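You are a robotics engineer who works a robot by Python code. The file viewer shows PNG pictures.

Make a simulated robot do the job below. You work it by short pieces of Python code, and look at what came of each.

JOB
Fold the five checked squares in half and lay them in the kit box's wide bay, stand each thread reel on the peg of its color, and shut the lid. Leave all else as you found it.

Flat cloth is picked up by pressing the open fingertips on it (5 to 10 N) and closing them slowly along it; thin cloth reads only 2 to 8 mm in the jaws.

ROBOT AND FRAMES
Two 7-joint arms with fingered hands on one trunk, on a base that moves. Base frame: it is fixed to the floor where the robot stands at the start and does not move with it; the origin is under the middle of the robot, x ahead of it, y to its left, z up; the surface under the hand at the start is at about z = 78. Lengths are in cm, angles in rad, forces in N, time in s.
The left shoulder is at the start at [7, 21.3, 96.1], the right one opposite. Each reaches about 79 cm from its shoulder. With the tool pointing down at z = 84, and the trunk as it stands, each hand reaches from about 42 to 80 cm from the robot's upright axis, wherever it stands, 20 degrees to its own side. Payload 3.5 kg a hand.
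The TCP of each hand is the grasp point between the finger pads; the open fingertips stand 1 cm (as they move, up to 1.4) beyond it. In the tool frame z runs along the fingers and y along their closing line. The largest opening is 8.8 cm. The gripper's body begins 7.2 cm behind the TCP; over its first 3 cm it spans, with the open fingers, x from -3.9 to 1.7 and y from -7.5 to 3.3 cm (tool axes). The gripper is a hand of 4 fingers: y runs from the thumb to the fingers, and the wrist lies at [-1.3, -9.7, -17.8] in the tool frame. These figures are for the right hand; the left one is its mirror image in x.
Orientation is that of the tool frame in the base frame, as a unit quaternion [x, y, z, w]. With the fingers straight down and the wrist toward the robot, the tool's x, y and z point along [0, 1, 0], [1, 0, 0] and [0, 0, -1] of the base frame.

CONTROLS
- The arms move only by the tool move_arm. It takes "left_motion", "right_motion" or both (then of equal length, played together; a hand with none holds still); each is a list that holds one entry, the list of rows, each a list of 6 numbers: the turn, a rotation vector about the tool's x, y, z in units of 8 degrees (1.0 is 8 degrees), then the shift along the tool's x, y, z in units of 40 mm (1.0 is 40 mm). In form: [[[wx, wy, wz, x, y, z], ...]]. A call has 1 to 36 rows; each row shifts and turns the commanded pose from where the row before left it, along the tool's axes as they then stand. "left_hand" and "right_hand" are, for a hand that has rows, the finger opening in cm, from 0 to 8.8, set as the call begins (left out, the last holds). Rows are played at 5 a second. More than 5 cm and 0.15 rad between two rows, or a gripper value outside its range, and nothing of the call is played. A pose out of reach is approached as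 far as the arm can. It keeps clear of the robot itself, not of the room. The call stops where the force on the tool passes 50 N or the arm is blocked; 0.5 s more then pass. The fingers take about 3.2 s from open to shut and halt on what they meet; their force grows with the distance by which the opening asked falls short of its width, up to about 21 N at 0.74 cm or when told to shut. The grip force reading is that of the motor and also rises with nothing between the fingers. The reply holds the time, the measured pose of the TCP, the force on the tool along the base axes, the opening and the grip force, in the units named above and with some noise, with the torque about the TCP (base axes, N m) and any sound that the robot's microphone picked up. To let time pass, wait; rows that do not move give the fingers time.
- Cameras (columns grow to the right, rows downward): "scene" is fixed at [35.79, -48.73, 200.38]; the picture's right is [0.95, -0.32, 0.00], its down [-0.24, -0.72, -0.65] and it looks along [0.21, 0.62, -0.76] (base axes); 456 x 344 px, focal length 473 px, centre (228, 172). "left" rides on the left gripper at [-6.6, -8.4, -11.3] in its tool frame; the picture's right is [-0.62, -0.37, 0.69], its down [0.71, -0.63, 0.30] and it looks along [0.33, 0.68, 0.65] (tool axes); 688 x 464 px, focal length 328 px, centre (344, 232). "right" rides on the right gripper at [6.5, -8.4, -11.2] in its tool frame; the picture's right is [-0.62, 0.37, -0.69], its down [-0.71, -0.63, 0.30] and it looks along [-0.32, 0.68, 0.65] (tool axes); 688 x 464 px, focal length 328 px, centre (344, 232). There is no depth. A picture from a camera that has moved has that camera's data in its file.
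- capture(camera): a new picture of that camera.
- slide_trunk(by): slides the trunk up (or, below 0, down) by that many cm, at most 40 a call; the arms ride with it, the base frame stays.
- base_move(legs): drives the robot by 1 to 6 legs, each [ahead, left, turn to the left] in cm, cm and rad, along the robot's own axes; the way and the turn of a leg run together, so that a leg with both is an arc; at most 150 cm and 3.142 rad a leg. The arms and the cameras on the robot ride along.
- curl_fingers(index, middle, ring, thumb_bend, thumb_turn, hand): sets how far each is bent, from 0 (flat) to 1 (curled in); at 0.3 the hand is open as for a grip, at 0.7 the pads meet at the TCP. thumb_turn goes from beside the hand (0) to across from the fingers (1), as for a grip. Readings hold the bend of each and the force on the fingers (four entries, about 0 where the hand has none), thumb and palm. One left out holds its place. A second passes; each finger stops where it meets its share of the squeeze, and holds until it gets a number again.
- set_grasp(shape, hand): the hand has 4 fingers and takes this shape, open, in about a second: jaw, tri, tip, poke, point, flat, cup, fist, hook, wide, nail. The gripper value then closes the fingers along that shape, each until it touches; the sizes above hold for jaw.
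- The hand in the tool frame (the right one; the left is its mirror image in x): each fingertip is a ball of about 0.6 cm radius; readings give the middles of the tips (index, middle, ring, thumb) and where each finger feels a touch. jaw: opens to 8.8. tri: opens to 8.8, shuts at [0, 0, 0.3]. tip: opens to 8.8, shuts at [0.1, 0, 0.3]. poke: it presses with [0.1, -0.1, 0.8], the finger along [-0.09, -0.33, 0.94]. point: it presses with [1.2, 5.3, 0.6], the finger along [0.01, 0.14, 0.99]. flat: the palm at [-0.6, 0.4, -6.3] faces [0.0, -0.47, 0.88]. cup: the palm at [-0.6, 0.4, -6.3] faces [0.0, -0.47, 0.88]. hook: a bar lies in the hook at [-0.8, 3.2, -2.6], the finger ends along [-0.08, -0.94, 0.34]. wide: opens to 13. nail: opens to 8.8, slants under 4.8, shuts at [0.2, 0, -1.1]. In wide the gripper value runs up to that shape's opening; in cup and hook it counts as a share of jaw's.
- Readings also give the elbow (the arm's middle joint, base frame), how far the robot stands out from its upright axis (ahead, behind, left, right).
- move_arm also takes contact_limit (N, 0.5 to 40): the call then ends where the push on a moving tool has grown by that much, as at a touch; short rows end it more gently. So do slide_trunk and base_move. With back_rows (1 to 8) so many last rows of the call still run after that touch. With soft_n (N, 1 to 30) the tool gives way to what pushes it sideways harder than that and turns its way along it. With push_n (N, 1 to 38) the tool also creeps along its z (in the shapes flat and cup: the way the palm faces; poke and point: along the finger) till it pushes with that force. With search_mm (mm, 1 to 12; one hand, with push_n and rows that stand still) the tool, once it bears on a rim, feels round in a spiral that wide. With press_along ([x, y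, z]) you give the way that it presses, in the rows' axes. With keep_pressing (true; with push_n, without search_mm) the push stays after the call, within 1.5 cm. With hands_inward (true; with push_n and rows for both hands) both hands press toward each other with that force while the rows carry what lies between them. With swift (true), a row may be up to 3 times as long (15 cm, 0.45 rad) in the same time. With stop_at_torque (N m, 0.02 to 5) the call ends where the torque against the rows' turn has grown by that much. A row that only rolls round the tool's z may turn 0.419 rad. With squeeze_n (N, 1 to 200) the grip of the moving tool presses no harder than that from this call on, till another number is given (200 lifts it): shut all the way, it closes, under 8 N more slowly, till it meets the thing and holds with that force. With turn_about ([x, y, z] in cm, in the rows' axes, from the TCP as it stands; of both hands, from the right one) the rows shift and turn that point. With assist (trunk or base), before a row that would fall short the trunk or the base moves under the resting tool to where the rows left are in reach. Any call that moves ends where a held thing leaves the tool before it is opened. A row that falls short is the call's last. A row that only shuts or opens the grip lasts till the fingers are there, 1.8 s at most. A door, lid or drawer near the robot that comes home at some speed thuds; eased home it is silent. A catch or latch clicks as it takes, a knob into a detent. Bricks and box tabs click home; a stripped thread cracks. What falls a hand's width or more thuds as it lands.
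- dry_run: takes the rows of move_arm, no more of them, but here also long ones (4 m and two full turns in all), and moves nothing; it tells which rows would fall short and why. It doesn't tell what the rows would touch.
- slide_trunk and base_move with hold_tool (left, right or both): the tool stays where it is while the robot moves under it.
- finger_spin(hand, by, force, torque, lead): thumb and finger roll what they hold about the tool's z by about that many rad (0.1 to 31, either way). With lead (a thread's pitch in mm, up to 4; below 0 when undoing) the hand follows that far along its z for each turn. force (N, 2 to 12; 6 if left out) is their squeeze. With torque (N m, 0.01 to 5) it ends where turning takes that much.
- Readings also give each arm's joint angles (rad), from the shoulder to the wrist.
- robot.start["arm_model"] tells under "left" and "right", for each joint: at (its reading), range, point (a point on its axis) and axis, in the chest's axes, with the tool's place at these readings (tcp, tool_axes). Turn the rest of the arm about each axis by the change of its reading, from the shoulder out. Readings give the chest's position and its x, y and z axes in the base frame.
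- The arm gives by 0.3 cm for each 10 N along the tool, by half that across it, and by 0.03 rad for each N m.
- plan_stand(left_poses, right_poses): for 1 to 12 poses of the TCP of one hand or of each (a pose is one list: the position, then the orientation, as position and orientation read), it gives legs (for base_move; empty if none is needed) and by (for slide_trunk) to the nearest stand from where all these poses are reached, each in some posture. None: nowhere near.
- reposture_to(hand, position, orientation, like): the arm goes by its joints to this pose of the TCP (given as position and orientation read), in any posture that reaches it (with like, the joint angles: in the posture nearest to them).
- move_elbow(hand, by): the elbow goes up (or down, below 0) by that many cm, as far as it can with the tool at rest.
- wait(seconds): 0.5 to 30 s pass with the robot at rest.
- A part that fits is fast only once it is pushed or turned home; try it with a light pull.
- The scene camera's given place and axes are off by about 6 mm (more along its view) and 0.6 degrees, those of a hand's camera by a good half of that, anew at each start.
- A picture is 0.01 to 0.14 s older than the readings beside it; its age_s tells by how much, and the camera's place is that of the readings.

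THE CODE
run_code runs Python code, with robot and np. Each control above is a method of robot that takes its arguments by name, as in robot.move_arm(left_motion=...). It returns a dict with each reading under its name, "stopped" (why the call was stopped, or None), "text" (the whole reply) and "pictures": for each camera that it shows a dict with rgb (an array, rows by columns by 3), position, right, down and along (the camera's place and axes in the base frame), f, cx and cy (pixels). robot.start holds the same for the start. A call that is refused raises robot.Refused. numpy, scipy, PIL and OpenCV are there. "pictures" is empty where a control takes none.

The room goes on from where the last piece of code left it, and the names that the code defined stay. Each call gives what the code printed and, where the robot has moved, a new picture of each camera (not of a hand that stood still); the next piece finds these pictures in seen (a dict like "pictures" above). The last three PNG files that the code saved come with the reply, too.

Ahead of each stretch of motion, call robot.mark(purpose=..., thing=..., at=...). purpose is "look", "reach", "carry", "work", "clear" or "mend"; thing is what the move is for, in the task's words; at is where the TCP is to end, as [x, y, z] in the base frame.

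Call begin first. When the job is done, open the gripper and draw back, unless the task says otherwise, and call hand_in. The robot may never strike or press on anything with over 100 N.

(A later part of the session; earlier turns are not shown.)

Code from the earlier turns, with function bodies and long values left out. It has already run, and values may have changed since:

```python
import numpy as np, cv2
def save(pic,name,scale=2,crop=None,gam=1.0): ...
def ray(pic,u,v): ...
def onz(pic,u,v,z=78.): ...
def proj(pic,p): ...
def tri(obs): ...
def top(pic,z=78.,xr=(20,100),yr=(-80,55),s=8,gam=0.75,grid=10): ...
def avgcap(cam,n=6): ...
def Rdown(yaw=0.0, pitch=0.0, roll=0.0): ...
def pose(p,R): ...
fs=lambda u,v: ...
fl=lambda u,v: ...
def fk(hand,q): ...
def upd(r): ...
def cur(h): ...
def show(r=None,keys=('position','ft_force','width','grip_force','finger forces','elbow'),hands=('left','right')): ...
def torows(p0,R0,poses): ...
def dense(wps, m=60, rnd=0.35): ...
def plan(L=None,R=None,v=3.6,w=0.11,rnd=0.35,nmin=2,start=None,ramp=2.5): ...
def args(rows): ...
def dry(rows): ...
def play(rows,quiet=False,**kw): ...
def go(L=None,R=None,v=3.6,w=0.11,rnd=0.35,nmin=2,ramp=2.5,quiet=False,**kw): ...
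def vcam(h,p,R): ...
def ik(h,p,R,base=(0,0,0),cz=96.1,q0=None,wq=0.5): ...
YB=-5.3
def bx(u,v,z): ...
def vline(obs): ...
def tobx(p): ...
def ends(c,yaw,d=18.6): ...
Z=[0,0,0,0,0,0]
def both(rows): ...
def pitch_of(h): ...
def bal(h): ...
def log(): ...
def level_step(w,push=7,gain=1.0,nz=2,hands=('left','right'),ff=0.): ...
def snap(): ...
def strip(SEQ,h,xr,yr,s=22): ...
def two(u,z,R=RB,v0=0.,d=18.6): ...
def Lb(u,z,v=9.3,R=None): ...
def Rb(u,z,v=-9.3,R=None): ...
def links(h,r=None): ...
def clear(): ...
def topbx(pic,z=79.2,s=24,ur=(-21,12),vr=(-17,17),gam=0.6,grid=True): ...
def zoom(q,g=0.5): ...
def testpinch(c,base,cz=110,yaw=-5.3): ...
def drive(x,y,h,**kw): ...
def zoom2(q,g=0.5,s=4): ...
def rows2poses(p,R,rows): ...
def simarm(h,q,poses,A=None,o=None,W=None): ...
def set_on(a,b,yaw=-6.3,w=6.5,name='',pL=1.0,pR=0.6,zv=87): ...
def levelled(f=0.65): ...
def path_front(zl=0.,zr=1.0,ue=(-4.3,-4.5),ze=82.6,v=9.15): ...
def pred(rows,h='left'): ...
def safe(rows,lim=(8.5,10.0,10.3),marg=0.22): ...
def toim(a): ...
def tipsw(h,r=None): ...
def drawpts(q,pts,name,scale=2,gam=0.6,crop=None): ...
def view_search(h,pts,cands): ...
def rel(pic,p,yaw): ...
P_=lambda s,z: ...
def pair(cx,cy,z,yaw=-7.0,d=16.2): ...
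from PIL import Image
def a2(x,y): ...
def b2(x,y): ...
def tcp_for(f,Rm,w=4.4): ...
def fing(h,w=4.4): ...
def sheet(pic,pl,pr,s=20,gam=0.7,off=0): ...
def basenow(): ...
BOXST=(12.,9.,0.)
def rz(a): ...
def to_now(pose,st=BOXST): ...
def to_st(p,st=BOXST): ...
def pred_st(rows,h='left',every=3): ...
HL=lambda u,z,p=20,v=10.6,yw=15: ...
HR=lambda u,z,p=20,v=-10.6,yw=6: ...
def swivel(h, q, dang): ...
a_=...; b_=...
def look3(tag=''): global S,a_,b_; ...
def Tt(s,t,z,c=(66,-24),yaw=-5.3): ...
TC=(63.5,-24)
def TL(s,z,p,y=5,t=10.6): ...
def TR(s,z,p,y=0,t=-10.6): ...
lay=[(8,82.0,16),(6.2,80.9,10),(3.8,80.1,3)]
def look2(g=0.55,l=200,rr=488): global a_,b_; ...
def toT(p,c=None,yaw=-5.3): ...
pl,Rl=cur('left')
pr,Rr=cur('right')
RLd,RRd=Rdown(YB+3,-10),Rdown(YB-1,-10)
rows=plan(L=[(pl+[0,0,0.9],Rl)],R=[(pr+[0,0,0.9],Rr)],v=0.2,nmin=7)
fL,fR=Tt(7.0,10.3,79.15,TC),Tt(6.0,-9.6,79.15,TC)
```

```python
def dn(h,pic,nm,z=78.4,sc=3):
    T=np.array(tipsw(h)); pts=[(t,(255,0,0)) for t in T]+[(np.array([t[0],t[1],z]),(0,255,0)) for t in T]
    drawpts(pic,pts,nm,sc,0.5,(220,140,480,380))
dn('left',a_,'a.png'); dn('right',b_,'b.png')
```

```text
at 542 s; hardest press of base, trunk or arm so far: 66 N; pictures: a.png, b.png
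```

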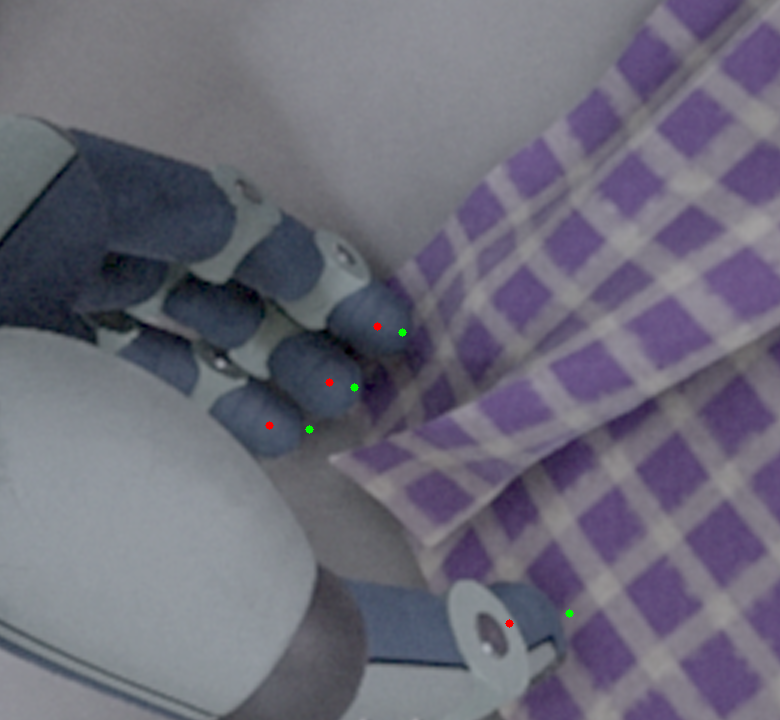

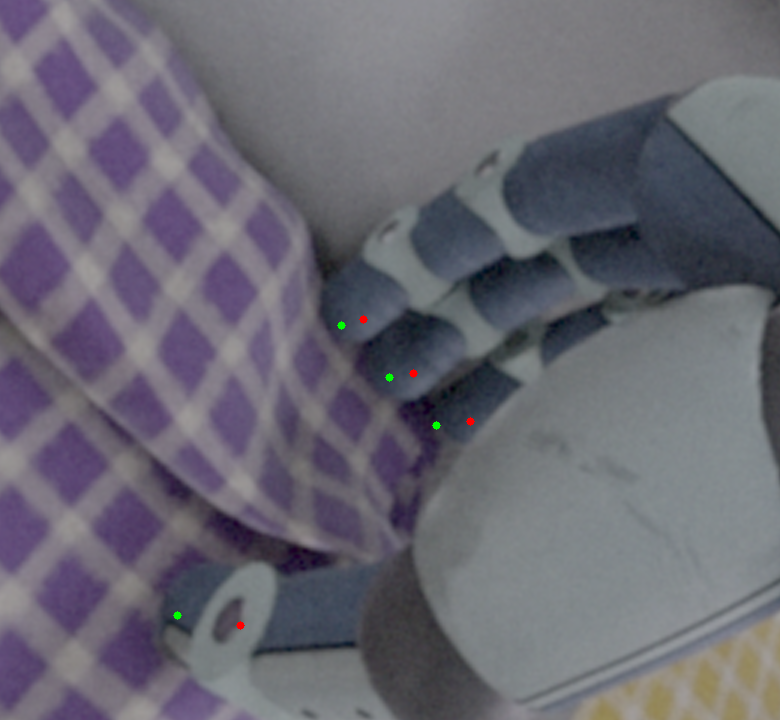

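```python
upd(robot.move_arm(**both([Z]*4),push_n=4)); log()
fL1,fR1=fing('left'),fing('right'); es=Tt(1,0,0,TC)-Tt(0,0,0,TC); et=Tt(0,1,0,TC)-Tt(0,0,0,TC)
RLe,RRe=Rdown(YB+3,-17),Rdown(YB-1,-17)
rows=plan(L=[(tcp_for(fL1+1.5*es,RLe),RLe),(tcp_for(fL1+6*es+0.4*et,RLe),RLe)],R=[(tcp_for(fR1+1.7*es,RRe),RRe),(tcp_for(fR1+6.8*es-0.4*et,RRe),RRe)],v=0.7,w=0.05)
d=robot.dry_run(**args(rows))['text']; print(len(rows['left']),d[:500])
if d.startswith('every'): play(rows,push_n=4,quiet=True); log(); look2()
```

```text
t543.3 | l w4.38 z79.84 p-9.6 F[0.9, 0.3, 4.0] y1.5 f(2.75,0.30,0.33) th(-2.88,0.26) | r w4.42 z79.71 p-9.9 F[0.3, -0.5, 5.1] y3.6 f(2.82,0.35,0.32) th(-2.89,0.20) 
12 every row is in reach
left fingertips at the last pose, as now bent (base frame): [[77.4, -15.1, 78.8], [77.5, -13.6, 78.8], [77.6, -12.3, 79.1], [72.0, -14.4, 80.5]]
right fingertips at the last pose, as now bent (base frame): [[75.3, -34.6, 78.7], [75.1, -36.0, 78.7], [75.2, -37.4, 78.9], [69.9, -34.5, 80.5]]
t546.2 | l w4.61 z80.27 p-16.7 F[-3.0, 0.4, 8.1] y2.9 f(2.96,0.32,0.36) th(-2.88,0.26) | r w4.54 z80.12 p-16.7 F[-4.9, -0.6, 9.7] y3.7 f(2.94,0.33,0.33) th(-2.89,0.20)
at 546 s; hardest press of base, trunk or arm so far: 66 N; pictures: scene, right, left, a.png
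```

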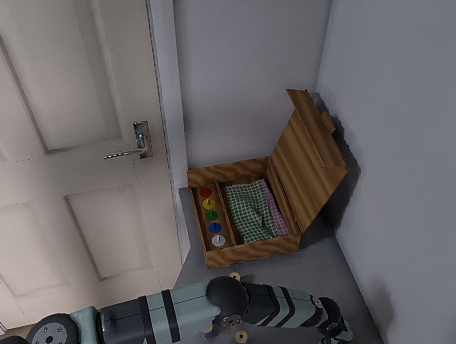

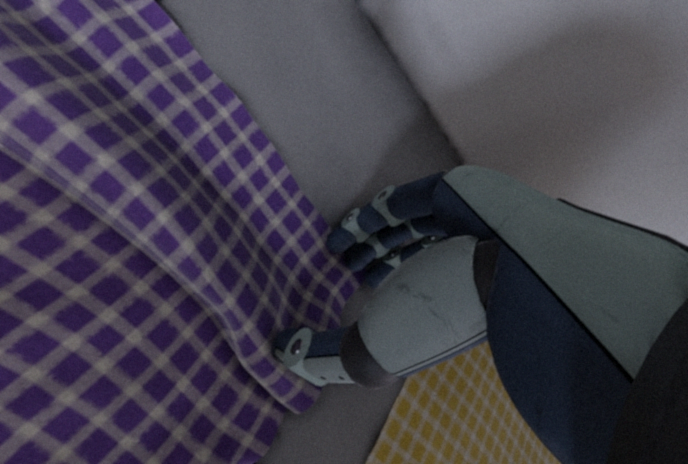

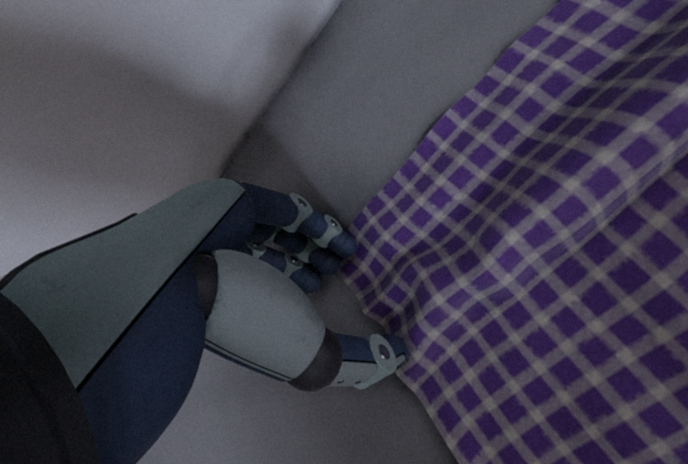

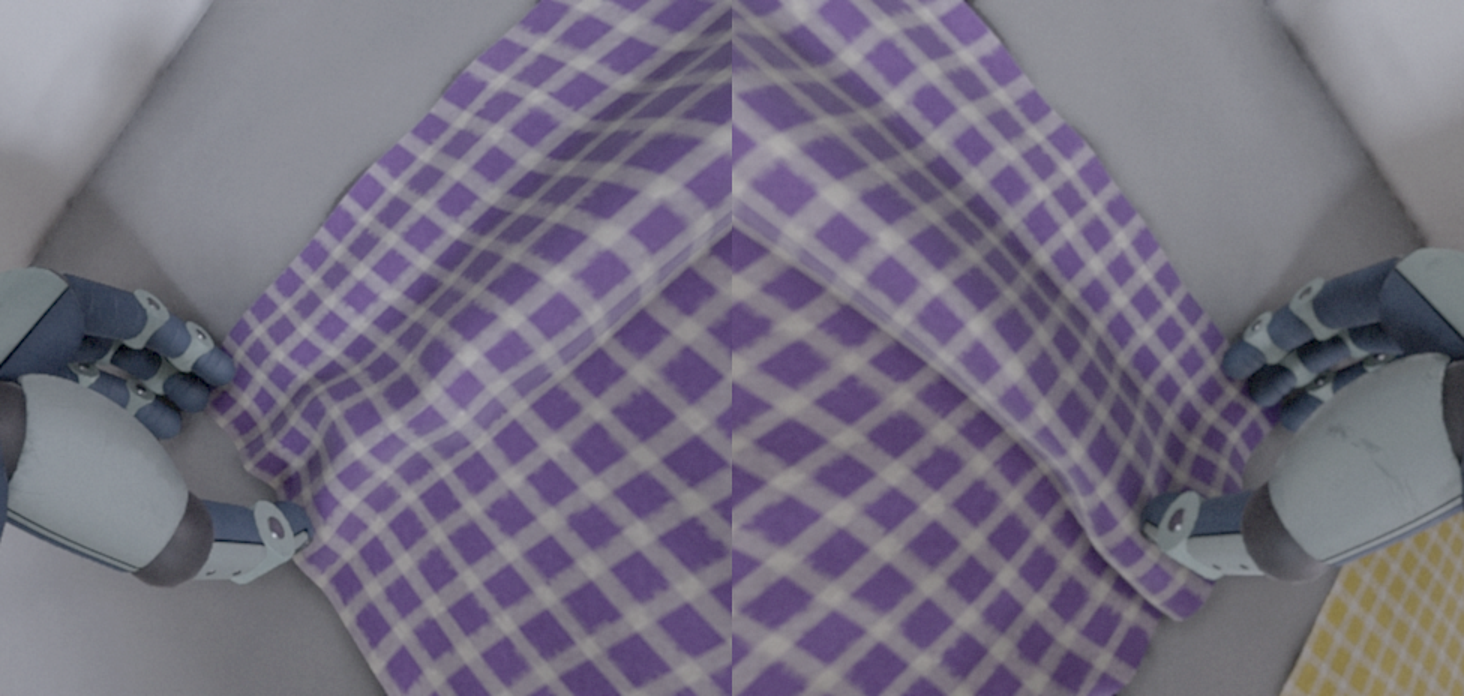

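```python
fL1,fR1=fing('left'),fing('right')
rows=plan(L=[(tcp_for(fL1+2.6*es+[0,0,0.15],RLe),RLe)],R=[(tcp_for(fR1+3.8*es+[0,0,0.2],RRe),RRe)],v=0.7,w=0.05)
d=robot.dry_run(**args(rows))['text']; print(len(rows['left']),d[:500])
if d.startswith('every'): play(rows,push_n=4,quiet=True); log(); look2()
```

```text
8 right hand would fall short: row 3, 4, 5, 6, 7 (row 3: joint 2 at its end (1 is at the shoulder); short by 0.4 cm and 0.0 rad; the last pose is in reach with the trunk moved by -15.0 cm; with assist the robot looks for a place from which the rows are in reach)
left fingertips at the last pose, as now bent (base frame): [[80.2, -15.3, 78.7], [80.2, -13.9, 78.7], [80.2, -12.5, 79.0], [74.6, -14.6, 80.5]]
right fingertips at the last pose, as now bent (base frame): [[79.1, -35.0, 78.6], [79.0, -36.
at 546 s; hardest press of base, trunk or arm so far: 66 N; pictures: scene
```

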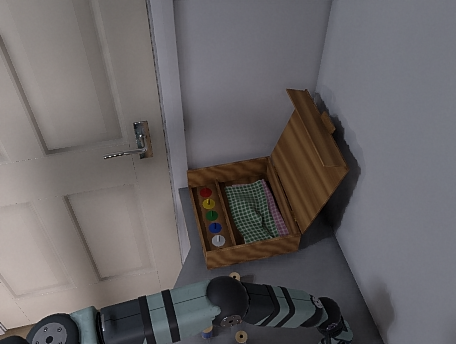

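```python
RLf,RRf=Rdown(YB+3,-9),Rdown(YB-1,-7)
rows=plan(L=[(tcp_for(fL1+2.6*es+[0,0,0.15],RLf),RLf)],R=[(tcp_for(fR1+3.8*es+[0,0,0.2],RRf),RRf)],v=0.7,w=0.05)
d=robot.dry_run(**args(rows))['text']; print(len(rows['left']),d[:300])
if d.startswith('every'): play(rows,push_n=4,quiet=True); log(); look2()
```

```text
8 every row is in reach
left fingertips at the last pose, as now bent (base frame): [[80.2, -15.3, 78.7], [80.2, -13.9, 78.7], [80.1, -12.5, 79.0], [74.4, -14.6, 79.7]]
right fingertips at the last pose, as now bent (base frame): [[79.1, -35.0, 78.6], [79.0, -36.4, 78.5], [78.8, -37.7, 78.9], [73.4, -
t548.2 | l w4.54 z79.98 p-9.5 F[-0.9, -0.1, 4.4] y1.8 f(2.85,0.48,0.42) th(-2.88,0.26) | r w4.35 z79.69 p-7.3 F[-3.2, -0.1, 4.9] y5.6 f(2.88,0.43,0.21) th(-2.79,0.17)
at 548 s; hardest press of base, trunk or arm so far: 66 N; pictures: scene, right, left, a.png
```

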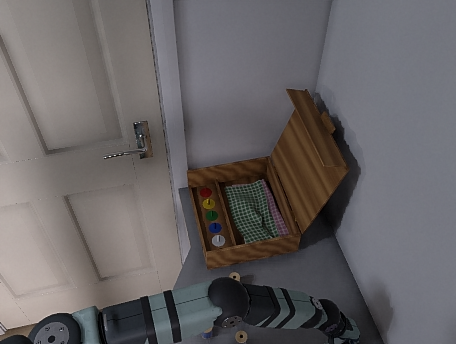

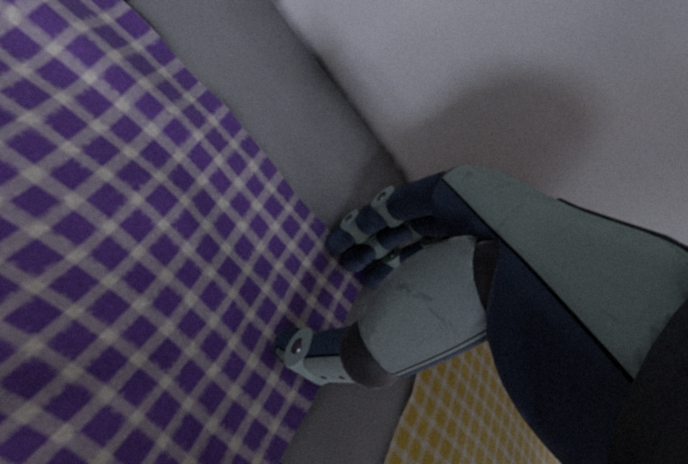

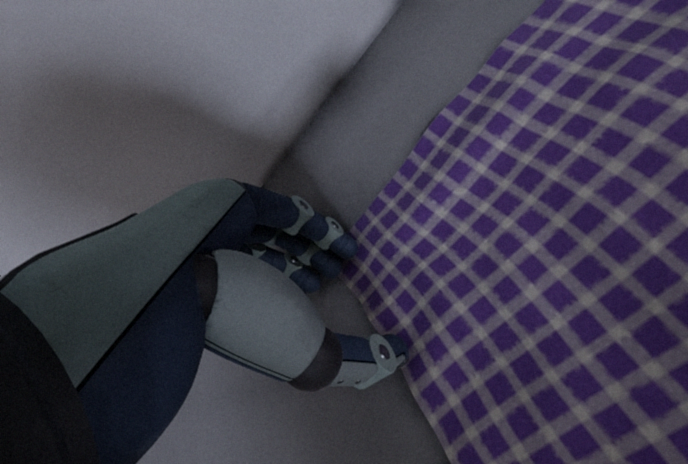

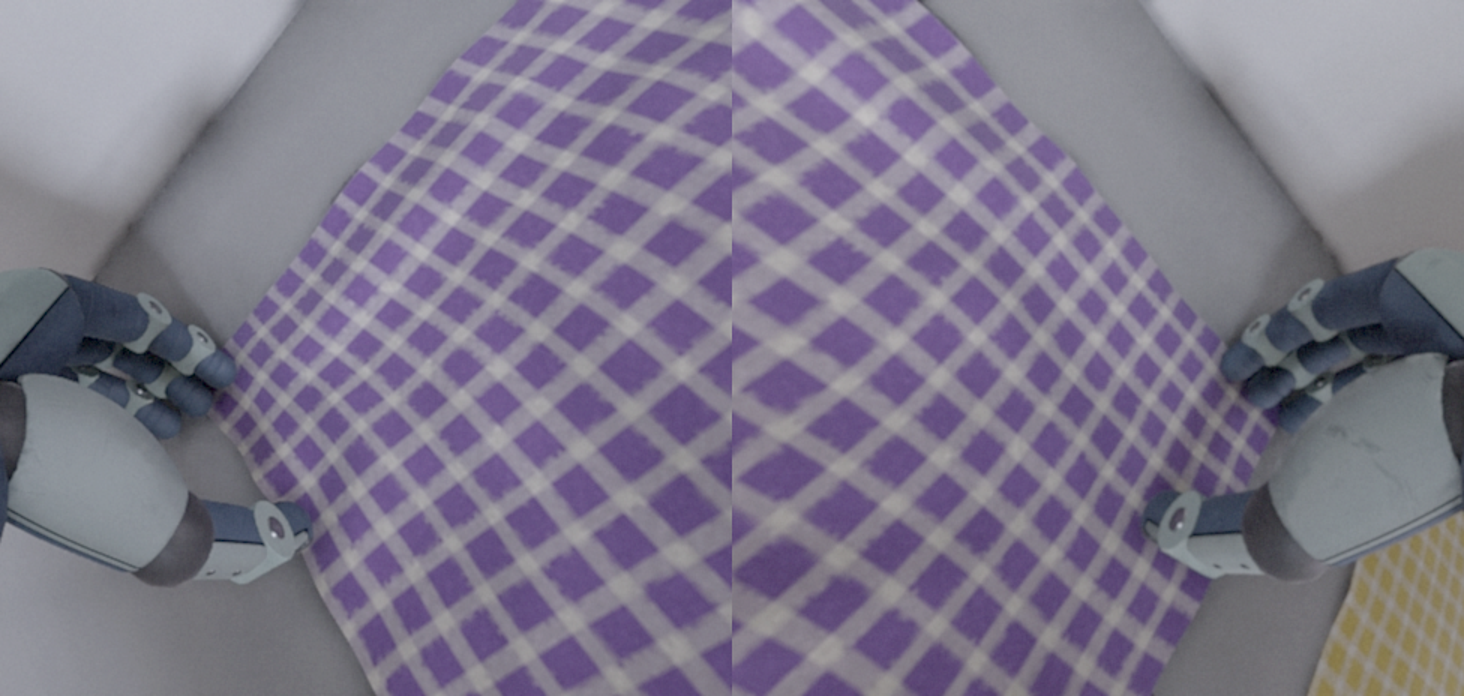

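```python
pl,Rl=cur('left'); pr,Rr=cur('right')
robot.mark(purpose='reach',thing='purple checked square',at=[float(x) for x in Tt(2,9.5,90,TC)])
rows=plan(L=[(pl+[-0.3,0,2.5],Rl),TL(1,90,0,0,9.8)],R=[(pr+[-0.3,0,2.5],Rr),TR(1,90,0,0,-9.8)],v=2.4)
r=play(rows,quiet=True); log()
A=avgcap('left',3); B=avgcap('right',3)
ta=top(A,78.4,(48,86),(-42,-6),s=20,gam=0.6,grid=5); tb=top(B,78.4,(48,86),(-42,-6),s=20,gam=0.6,grid=5)
Image.fromarray(np.hstack([ta,tb])).save('t.png')
```

```text
t550.8 | l w4.45 z89.77 p-0.4 F[0.4, -0.1, 0.1] y0.0 f(2.81,0.38,0.42) th(-2.88,0.26) | r w4.35 z89.82 p-0.4 F[-0.5, -0.3, 0.5] y0.0 f(2.81,0.32,0.45) th(-2.79,0.17)
at 551 s; hardest press of base, trunk or arm so far: 66 N; pictures: scene, right, left, t.png
```

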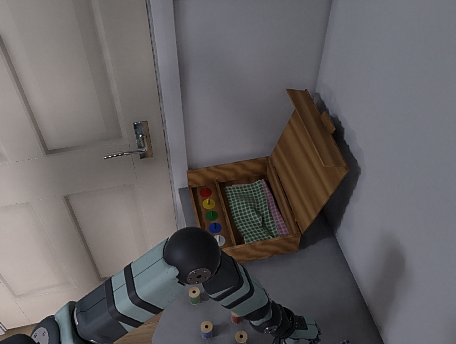

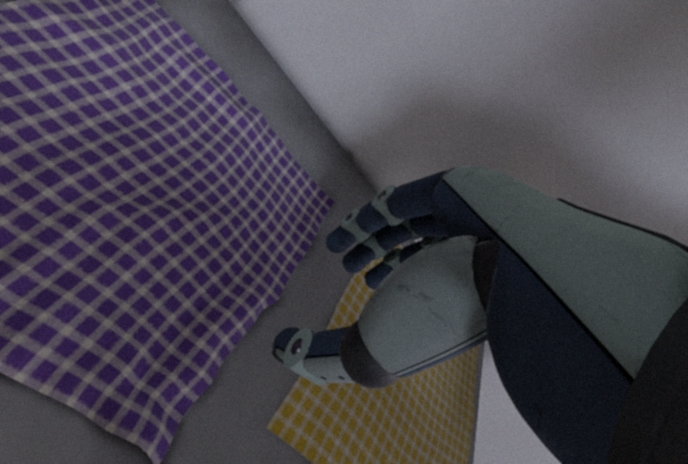

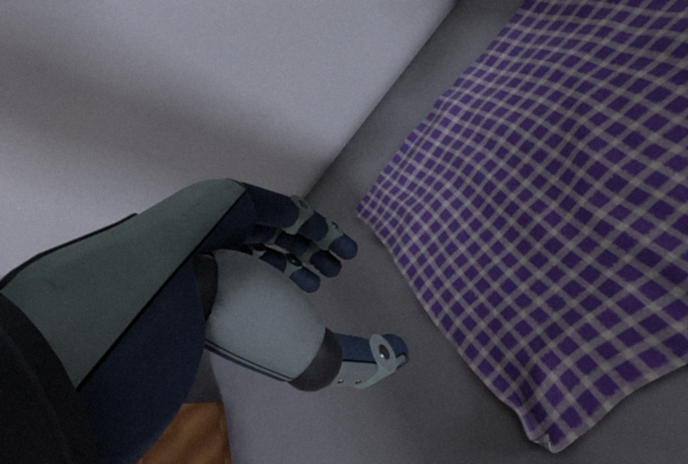

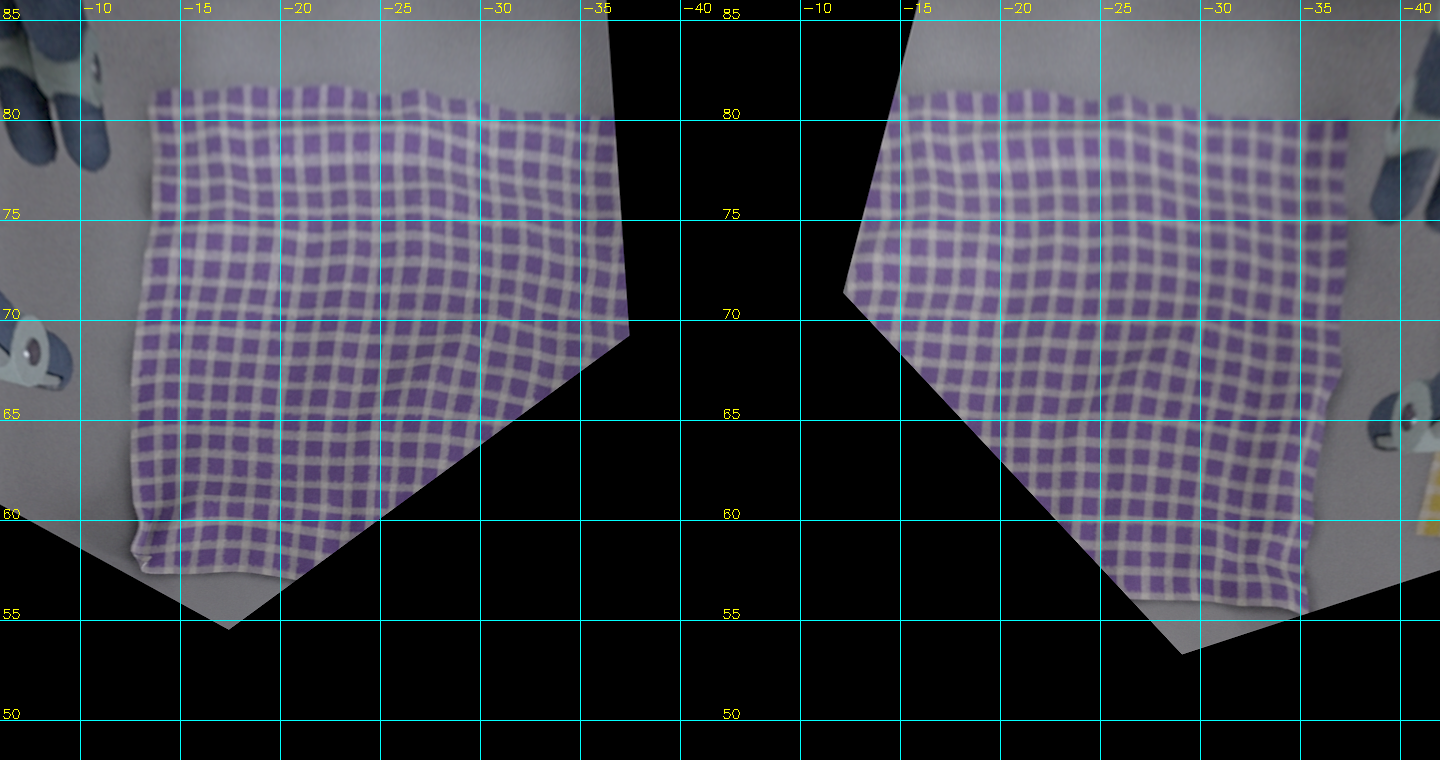

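```python
a,b=ends((68.55,-24.7),-3.3,18.8)
ok=set_on(a,b,-3.3,6.5,'purple checked square',pL=0.6,pR=0.6,zv=84)
if ok:
    for i in range(3):
        if levelled(0.75): break
        level_step(None,push=8,gain=0.8)
    look2()
```

```text
pred max v [-43.6 -44.9 -45. ] end q [ 1.91  0.05  0.08  1.57  0.06  0.31 -0.06] least margin 0.45 at j2
t552.5 | l w6.53 z79.86 p0.7 F[0.5, -0.1, 0.2] y0.0 f(3.83,0.27,0.32) th(-3.89,0.37) | r w6.37 z79.92 p0.7 F[-0.5, -0.1, 0.6] y0.0 f(3.81,0.23,0.35) th(-3.86,0.20) 
t554.0 | l w6.46 z79.34 p1.2 F[0.6, 0.3, 7.0] y-0.4 f(3.78,0.27,0.27) th(-3.89,0.37) | r w6.34 z79.18 p1.0 F[-1.3, -0.4, 9.7] y0.6 f(3.81,0.23,0.35) th(-3.98,0.17)
at 554 s; hardest press of base, trunk or arm so far: 66 N; pictures: scene, right, left, a.png
```

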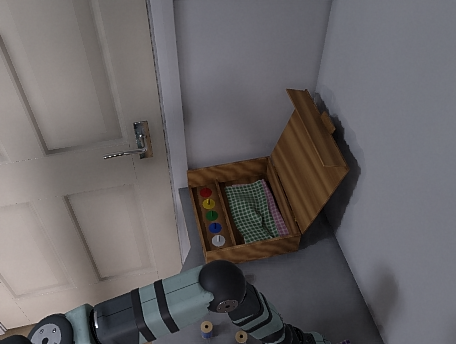

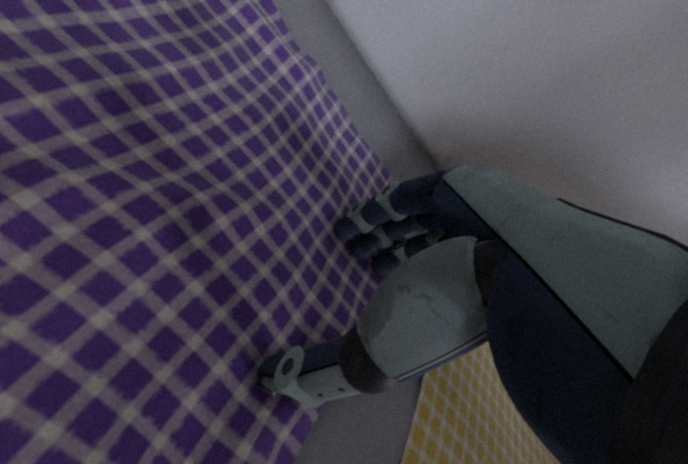

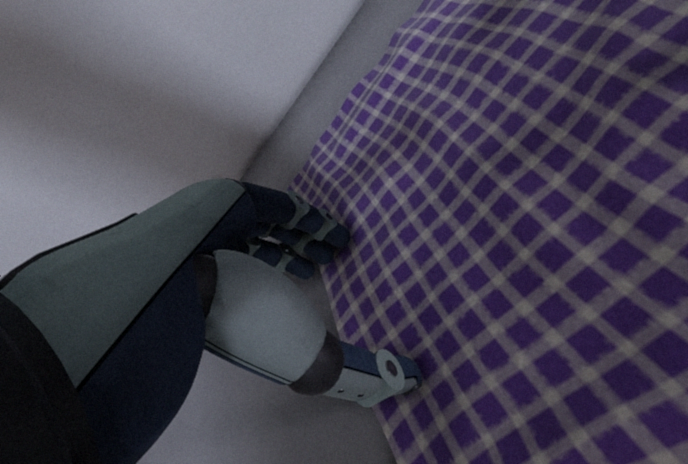

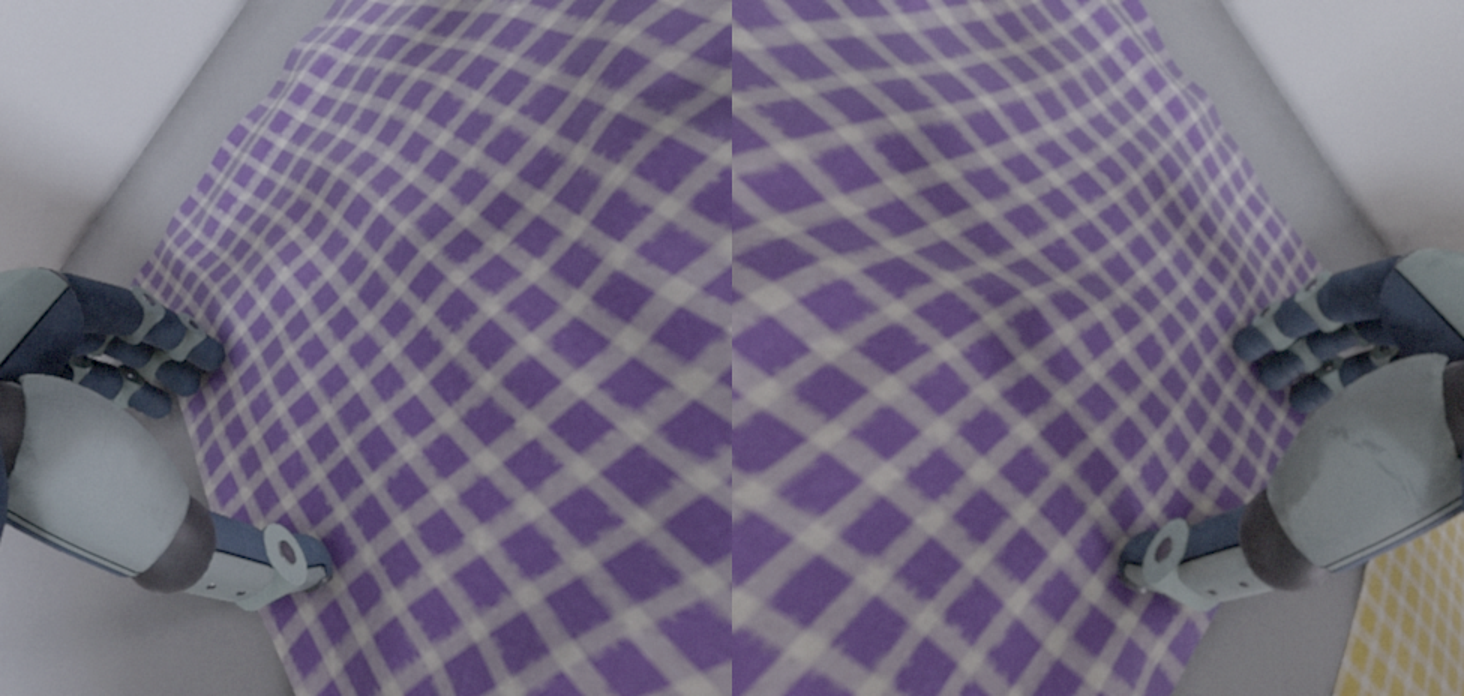

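```python
upd(robot.move_arm(**both([Z]*14),left_hand=0,right_hand=0,push_n=6)); log(); look2()
```

```text
t560.7 | l w0.00 z79.36 p0.9 F[-1.6, -0.3, 8.0] y-1.2 f(0.47,0.33,0.36) th(-0.33,0.17) | r w0.00 z79.22 p0.8 F[-1.9, -0.5, 5.9] y-0.6 f(-0.16,0.15,0.31) th(-1.00,0.22)
at 561 s; hardest press of base, trunk or arm so far: 66 N; pictures: scene, right, left, a.png
```

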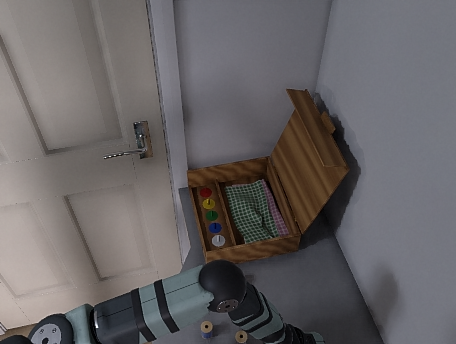

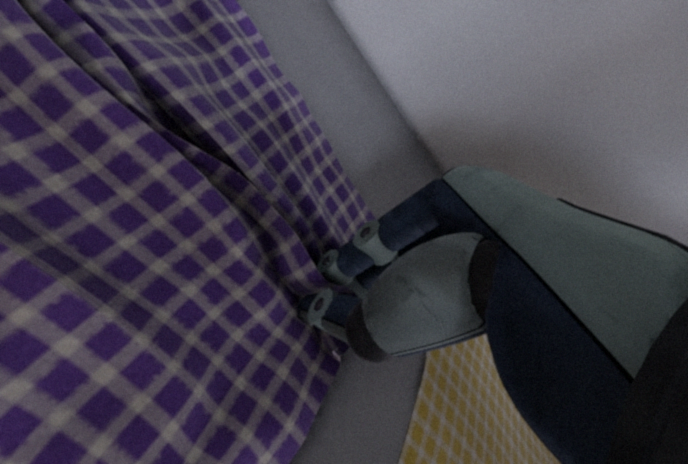

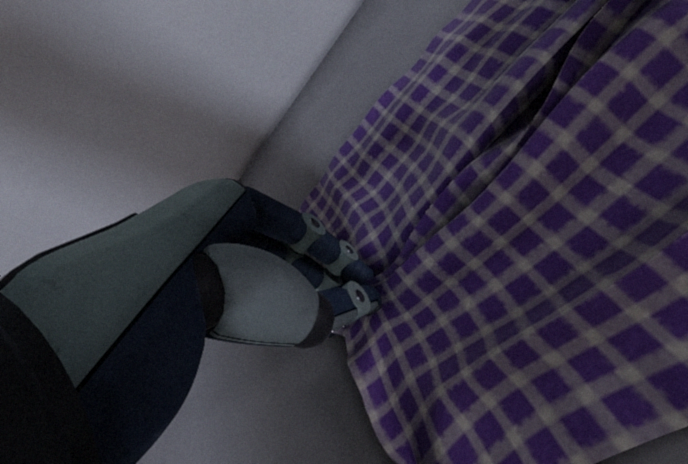

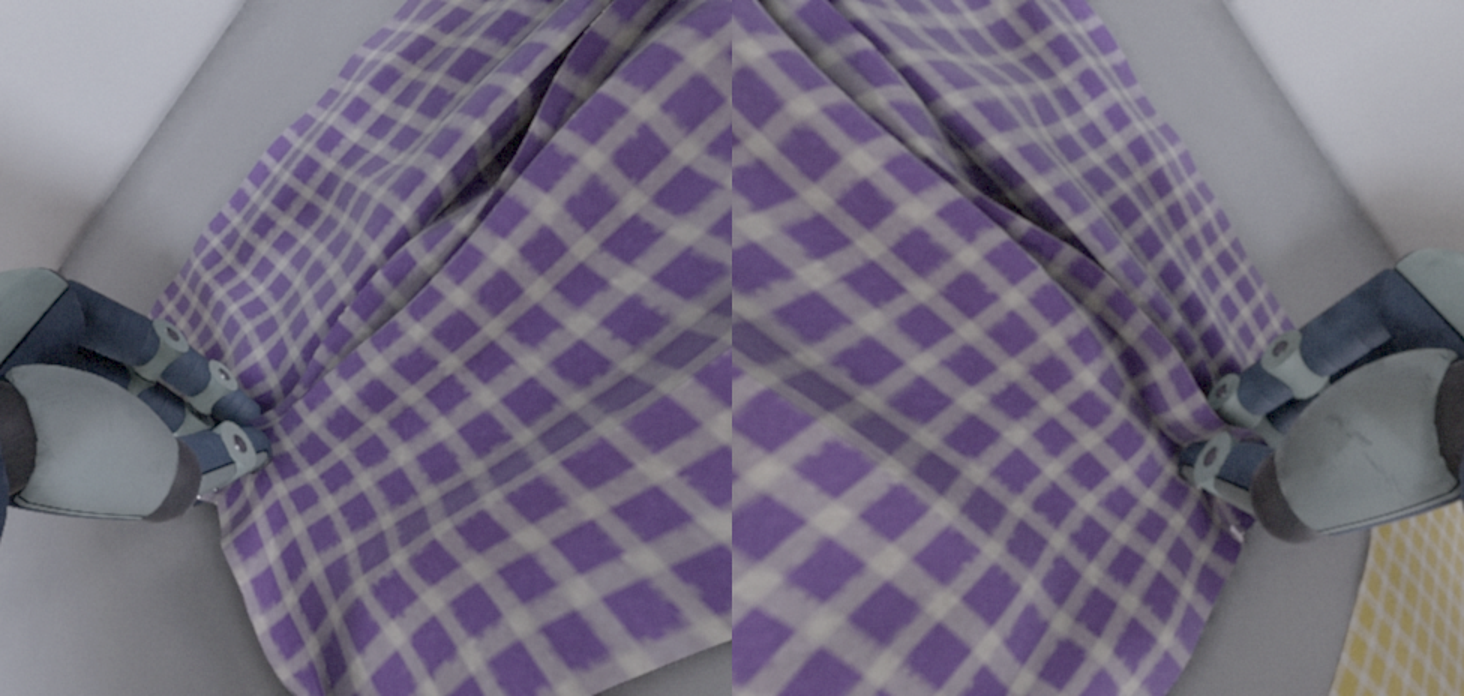

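```python
pl,Rl=cur('left'); pr,Rr=cur('right')
robot.mark(purpose='carry',thing='purple checked square',at=[float(pl[0]),float(pl[1]),96.])
r=go(L=[(pl+[0,0.15,6],Rl),(pl+[0,0.3,17],Rdown(-3.3,6))],R=[(pr+[0,-0.15,6],Rr),(pr+[0,-0.3,17],Rdown(-3.3,6))],v=1.6,quiet=True); log(); look2()
pl,_=cur('left');pr,_=cur('right')
Image.fromarray(np.hstack([sheet(a_,pl,pr)[:400],sheet(b_,pl,pr)[:400]])).save('t.png')
```

```text
t563.7 | l w0.00 z96.00 p5.8 F[0.4, -0.7, 0.1] y0.0 f(0.61,0.33,0.21) th(0.13,-0.08) | r w0.00 z95.92 p5.8 F[-0.6, 0.7, 0.1] y0.0 f(-0.22,0.20,0.31) th(-0.87,0.20)
at 564 s; hardest press of base, trunk or arm so far: 66 N; pictures: scene, right, left, a.png, t.png
```

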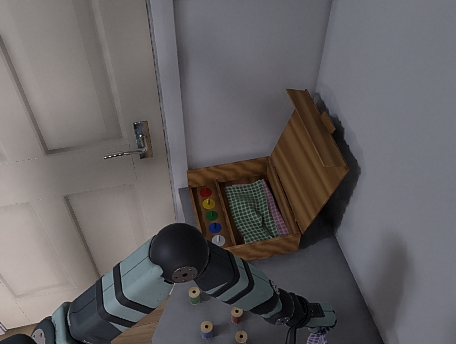

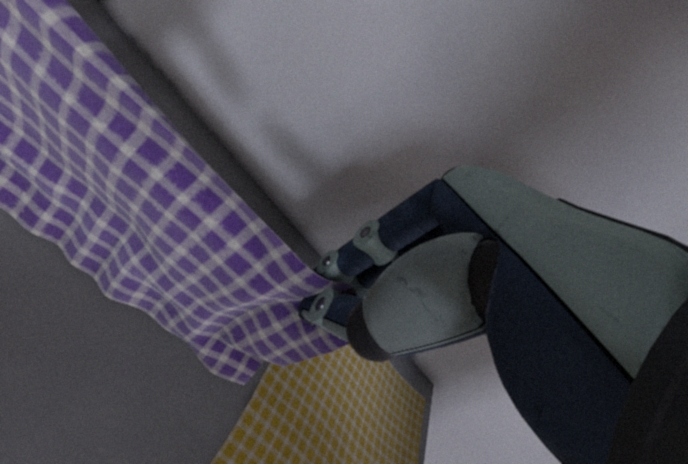

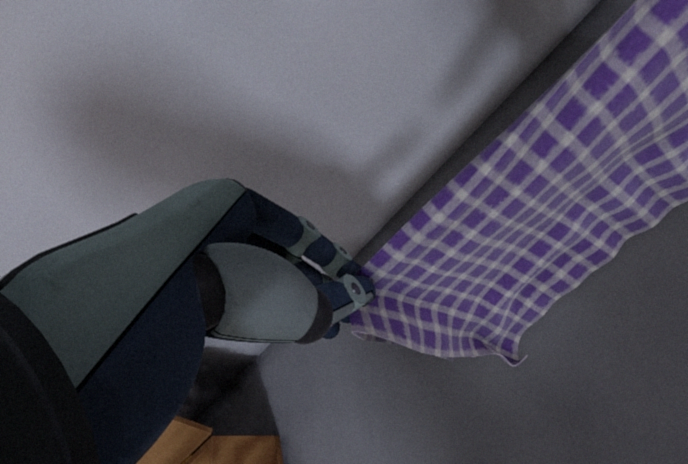

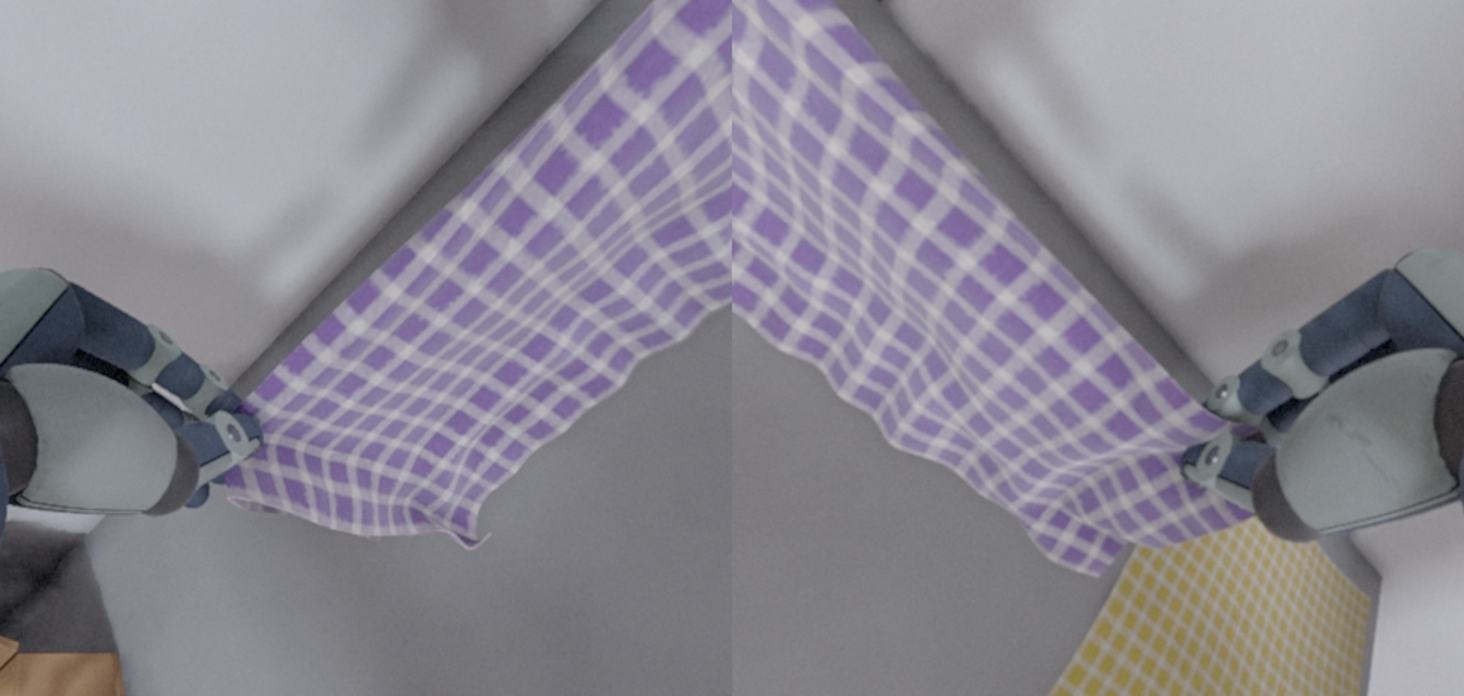

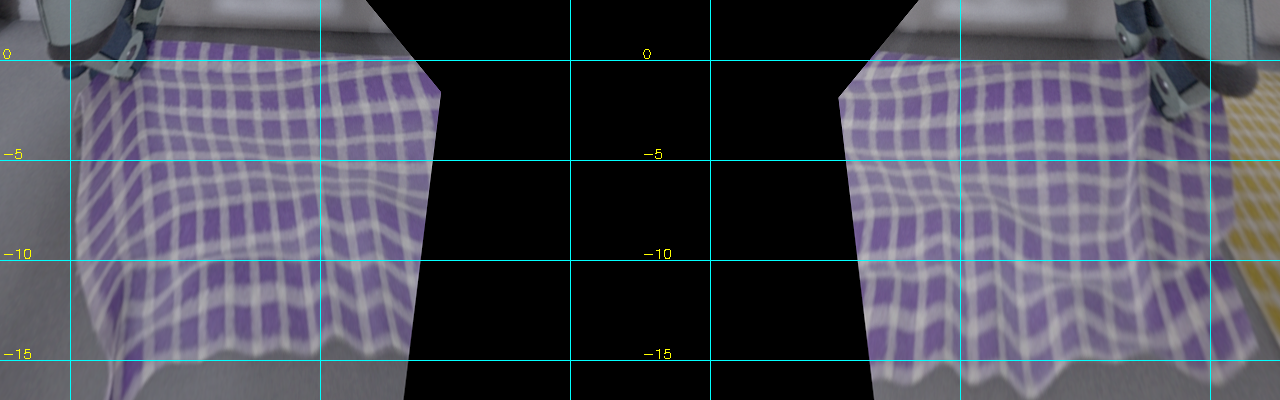

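```python
def HL(u,z,p=20,v=9.8,yw=15): return (bx(u,v,z),Rdown(YB+yw,p))
def HR(u,z,p=20,v=-9.5,yw=13): return (bx(u,v,z),Rdown(YB+yw,p))
path=[(-5,102,8),(-7.2,96.5,8),(-8,93.5,8),(-6.5,91.3,8),(-1.5,88,12),(4.2,84,20)]
rows=plan(L=[to_now(HL(*a)) for a in path],R=[to_now(HR(*a)) for a in path],v=3.0)
print(len(rows['left']),robot.dry_run(**args(rows))['text'][:400])
pred_st(rows,every=2); pred_st(rows,'right',4)
```

```text
15 every row is in reach
left fingertips at the last pose, as now bent (base frame): [[77.1, -3.2, 84.0], [75.9, -2.1, 83.8], [75.6, -1.0, 83.9], [76.1, -3.4, 84.0]]
right fingertips at the last pose, as now bent (base frame): [[73.2, -21.9, 83.7], [73.4, -23.3, 83.6], [73.4, -24.8, 83.9], [72.6, -22.5, 83.5]]
0 [-1.7, -2.4, -2.2] elbow [ 42.  33. 137.] marg 0.48 j2
2 [0.4, 0.8, 1.2] elbow [ 40.  35. 138.] marg 0.50 j1
4 [2.8, 4.7, 5.4] elbow [ 38.  37. 140.] marg 0.41 j1
6 [5.0, 7.4, 7.9] elbow [ 38.  40. 139.] marg 0.42 j1
8 [6.3, 7.9, 7.9] elbow [ 41.  41. 135.] marg 0.51 j4
10 [6.0, 7.6, 7.7] elbow [ 44.  40. 131.] marg 0.71 j4
12 [5.3, 7.1, 7.3] elbow [ 47.  39. 126.] marg 0.70 j2
14 [4.9, 6.9, 7.1] elbow [ 47.  39. 123.] marg 0.69 j2
0 [-42.3, -24.2, -23.9] elbow [ 46.  -9. 130.] marg 0.35 j2
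4 [-36.6, -16.9, -16.0] elbow [ 44.  -3. 131.] marg 0.16 j2
8 [-35.6, -14.1, -13.4] elbow [ 47.  -2. 122.] marg 0.14 j2
12 [-35.7, -16.7, -14.0] elbow [ 47.  -2. 114.] marg 0.14 j2
14 [-35.7, -17.5, -14.1] elbow [ 47.  -2. 112.] marg 0.14 j2
at 564 s; hardest press of base, trunk or arm so far: 66 N; pictures: scene
```

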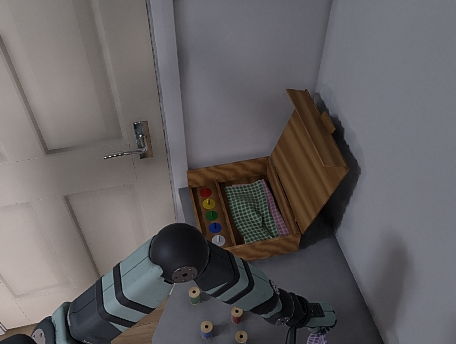

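```python
def carry_to_box(name):
    rows=plan(L=[to_now(HL(-5,102,8))],R=[to_now(HR(-5,102,8))],v=2.8)
    d=robot.dry_run(**args(rows))['text']
    if not d.startswith('every'): print(d); return False
    robot.mark(purpose='carry',thing=name,at=[float(x) for x in bx(-7.5,9.8,95)])
    r=play(rows,quiet=True); log()
    ev=tobx(to_st(r['left_elbow']))[1]; print('elbow v at stand',ev)
    if r['stopped'] or ev>7.5: return False
    r=drive(*BOXST); return not r['stopped']
if carry_to_box('purple checked square'):
    path=[(-7,97,8),(-7.5,95,8)]
    rows=plan(L=[HL(*a) for a in path],R=[HR(*a) for a in path],v=1.8)
    if safe(rows): play(rows,quiet=True); log(); look3()
```

```text
t566.2 | l w0.00 z101.99 p8.0 F[0.3, -1.7, 0.3] y0.0 f(0.61,0.33,0.21) th(0.13,-0.08) | r w0.00 z101.94 p7.8 F[-0.2, 1.2, 0.6] y0.0 f(-0.22,0.20,0.31) th(-0.87,0.20) 
elbow v at stand 3.9
t 570.6 stopped: None | base [12.35, 9.28, -0.005] chest z 117.15 out [58.0, 26.0, 37.0, 28.0]
  left {'position': [68.16, 41.43, 101.94], 'ft_force': [0.3, -1.6, 0.0], 'width': 0.0, 'elbow': [35.98, 38.5, 140.38]}
  right {'position': [66.42, 22.34, 101.96], 'ft_force': [-0.3, 1.0, 0.8], 'width': 0.0, 'elbow': [43.99, -2.0, 129.98]}
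  >> ['hardest press of base, trunk or arm so far: 66 N', 'stops so far: 2']
pred max v [5.9 7.8 7.9] end q [ 2.48  0.33 -0.16  2.04 -0.01  0.39 -0.23] least margin 0.35 at j1
t572.7 | l w0.00 z95.03 p8.0 F[0.3, -2.4, 0.2] y0.0 f(0.61,0.33,0.21) th(0.13,-0.08) | r w0.00 z95.01 p8.0 F[-0.3, 2.2, 0.6] y0.0 f(-0.22,0.20,0.31) th(-0.87,0.20)
at 573 s; hardest press of base, trunk or arm so far: 66 N; pictures: scene, right, left, s.png, a.png
```

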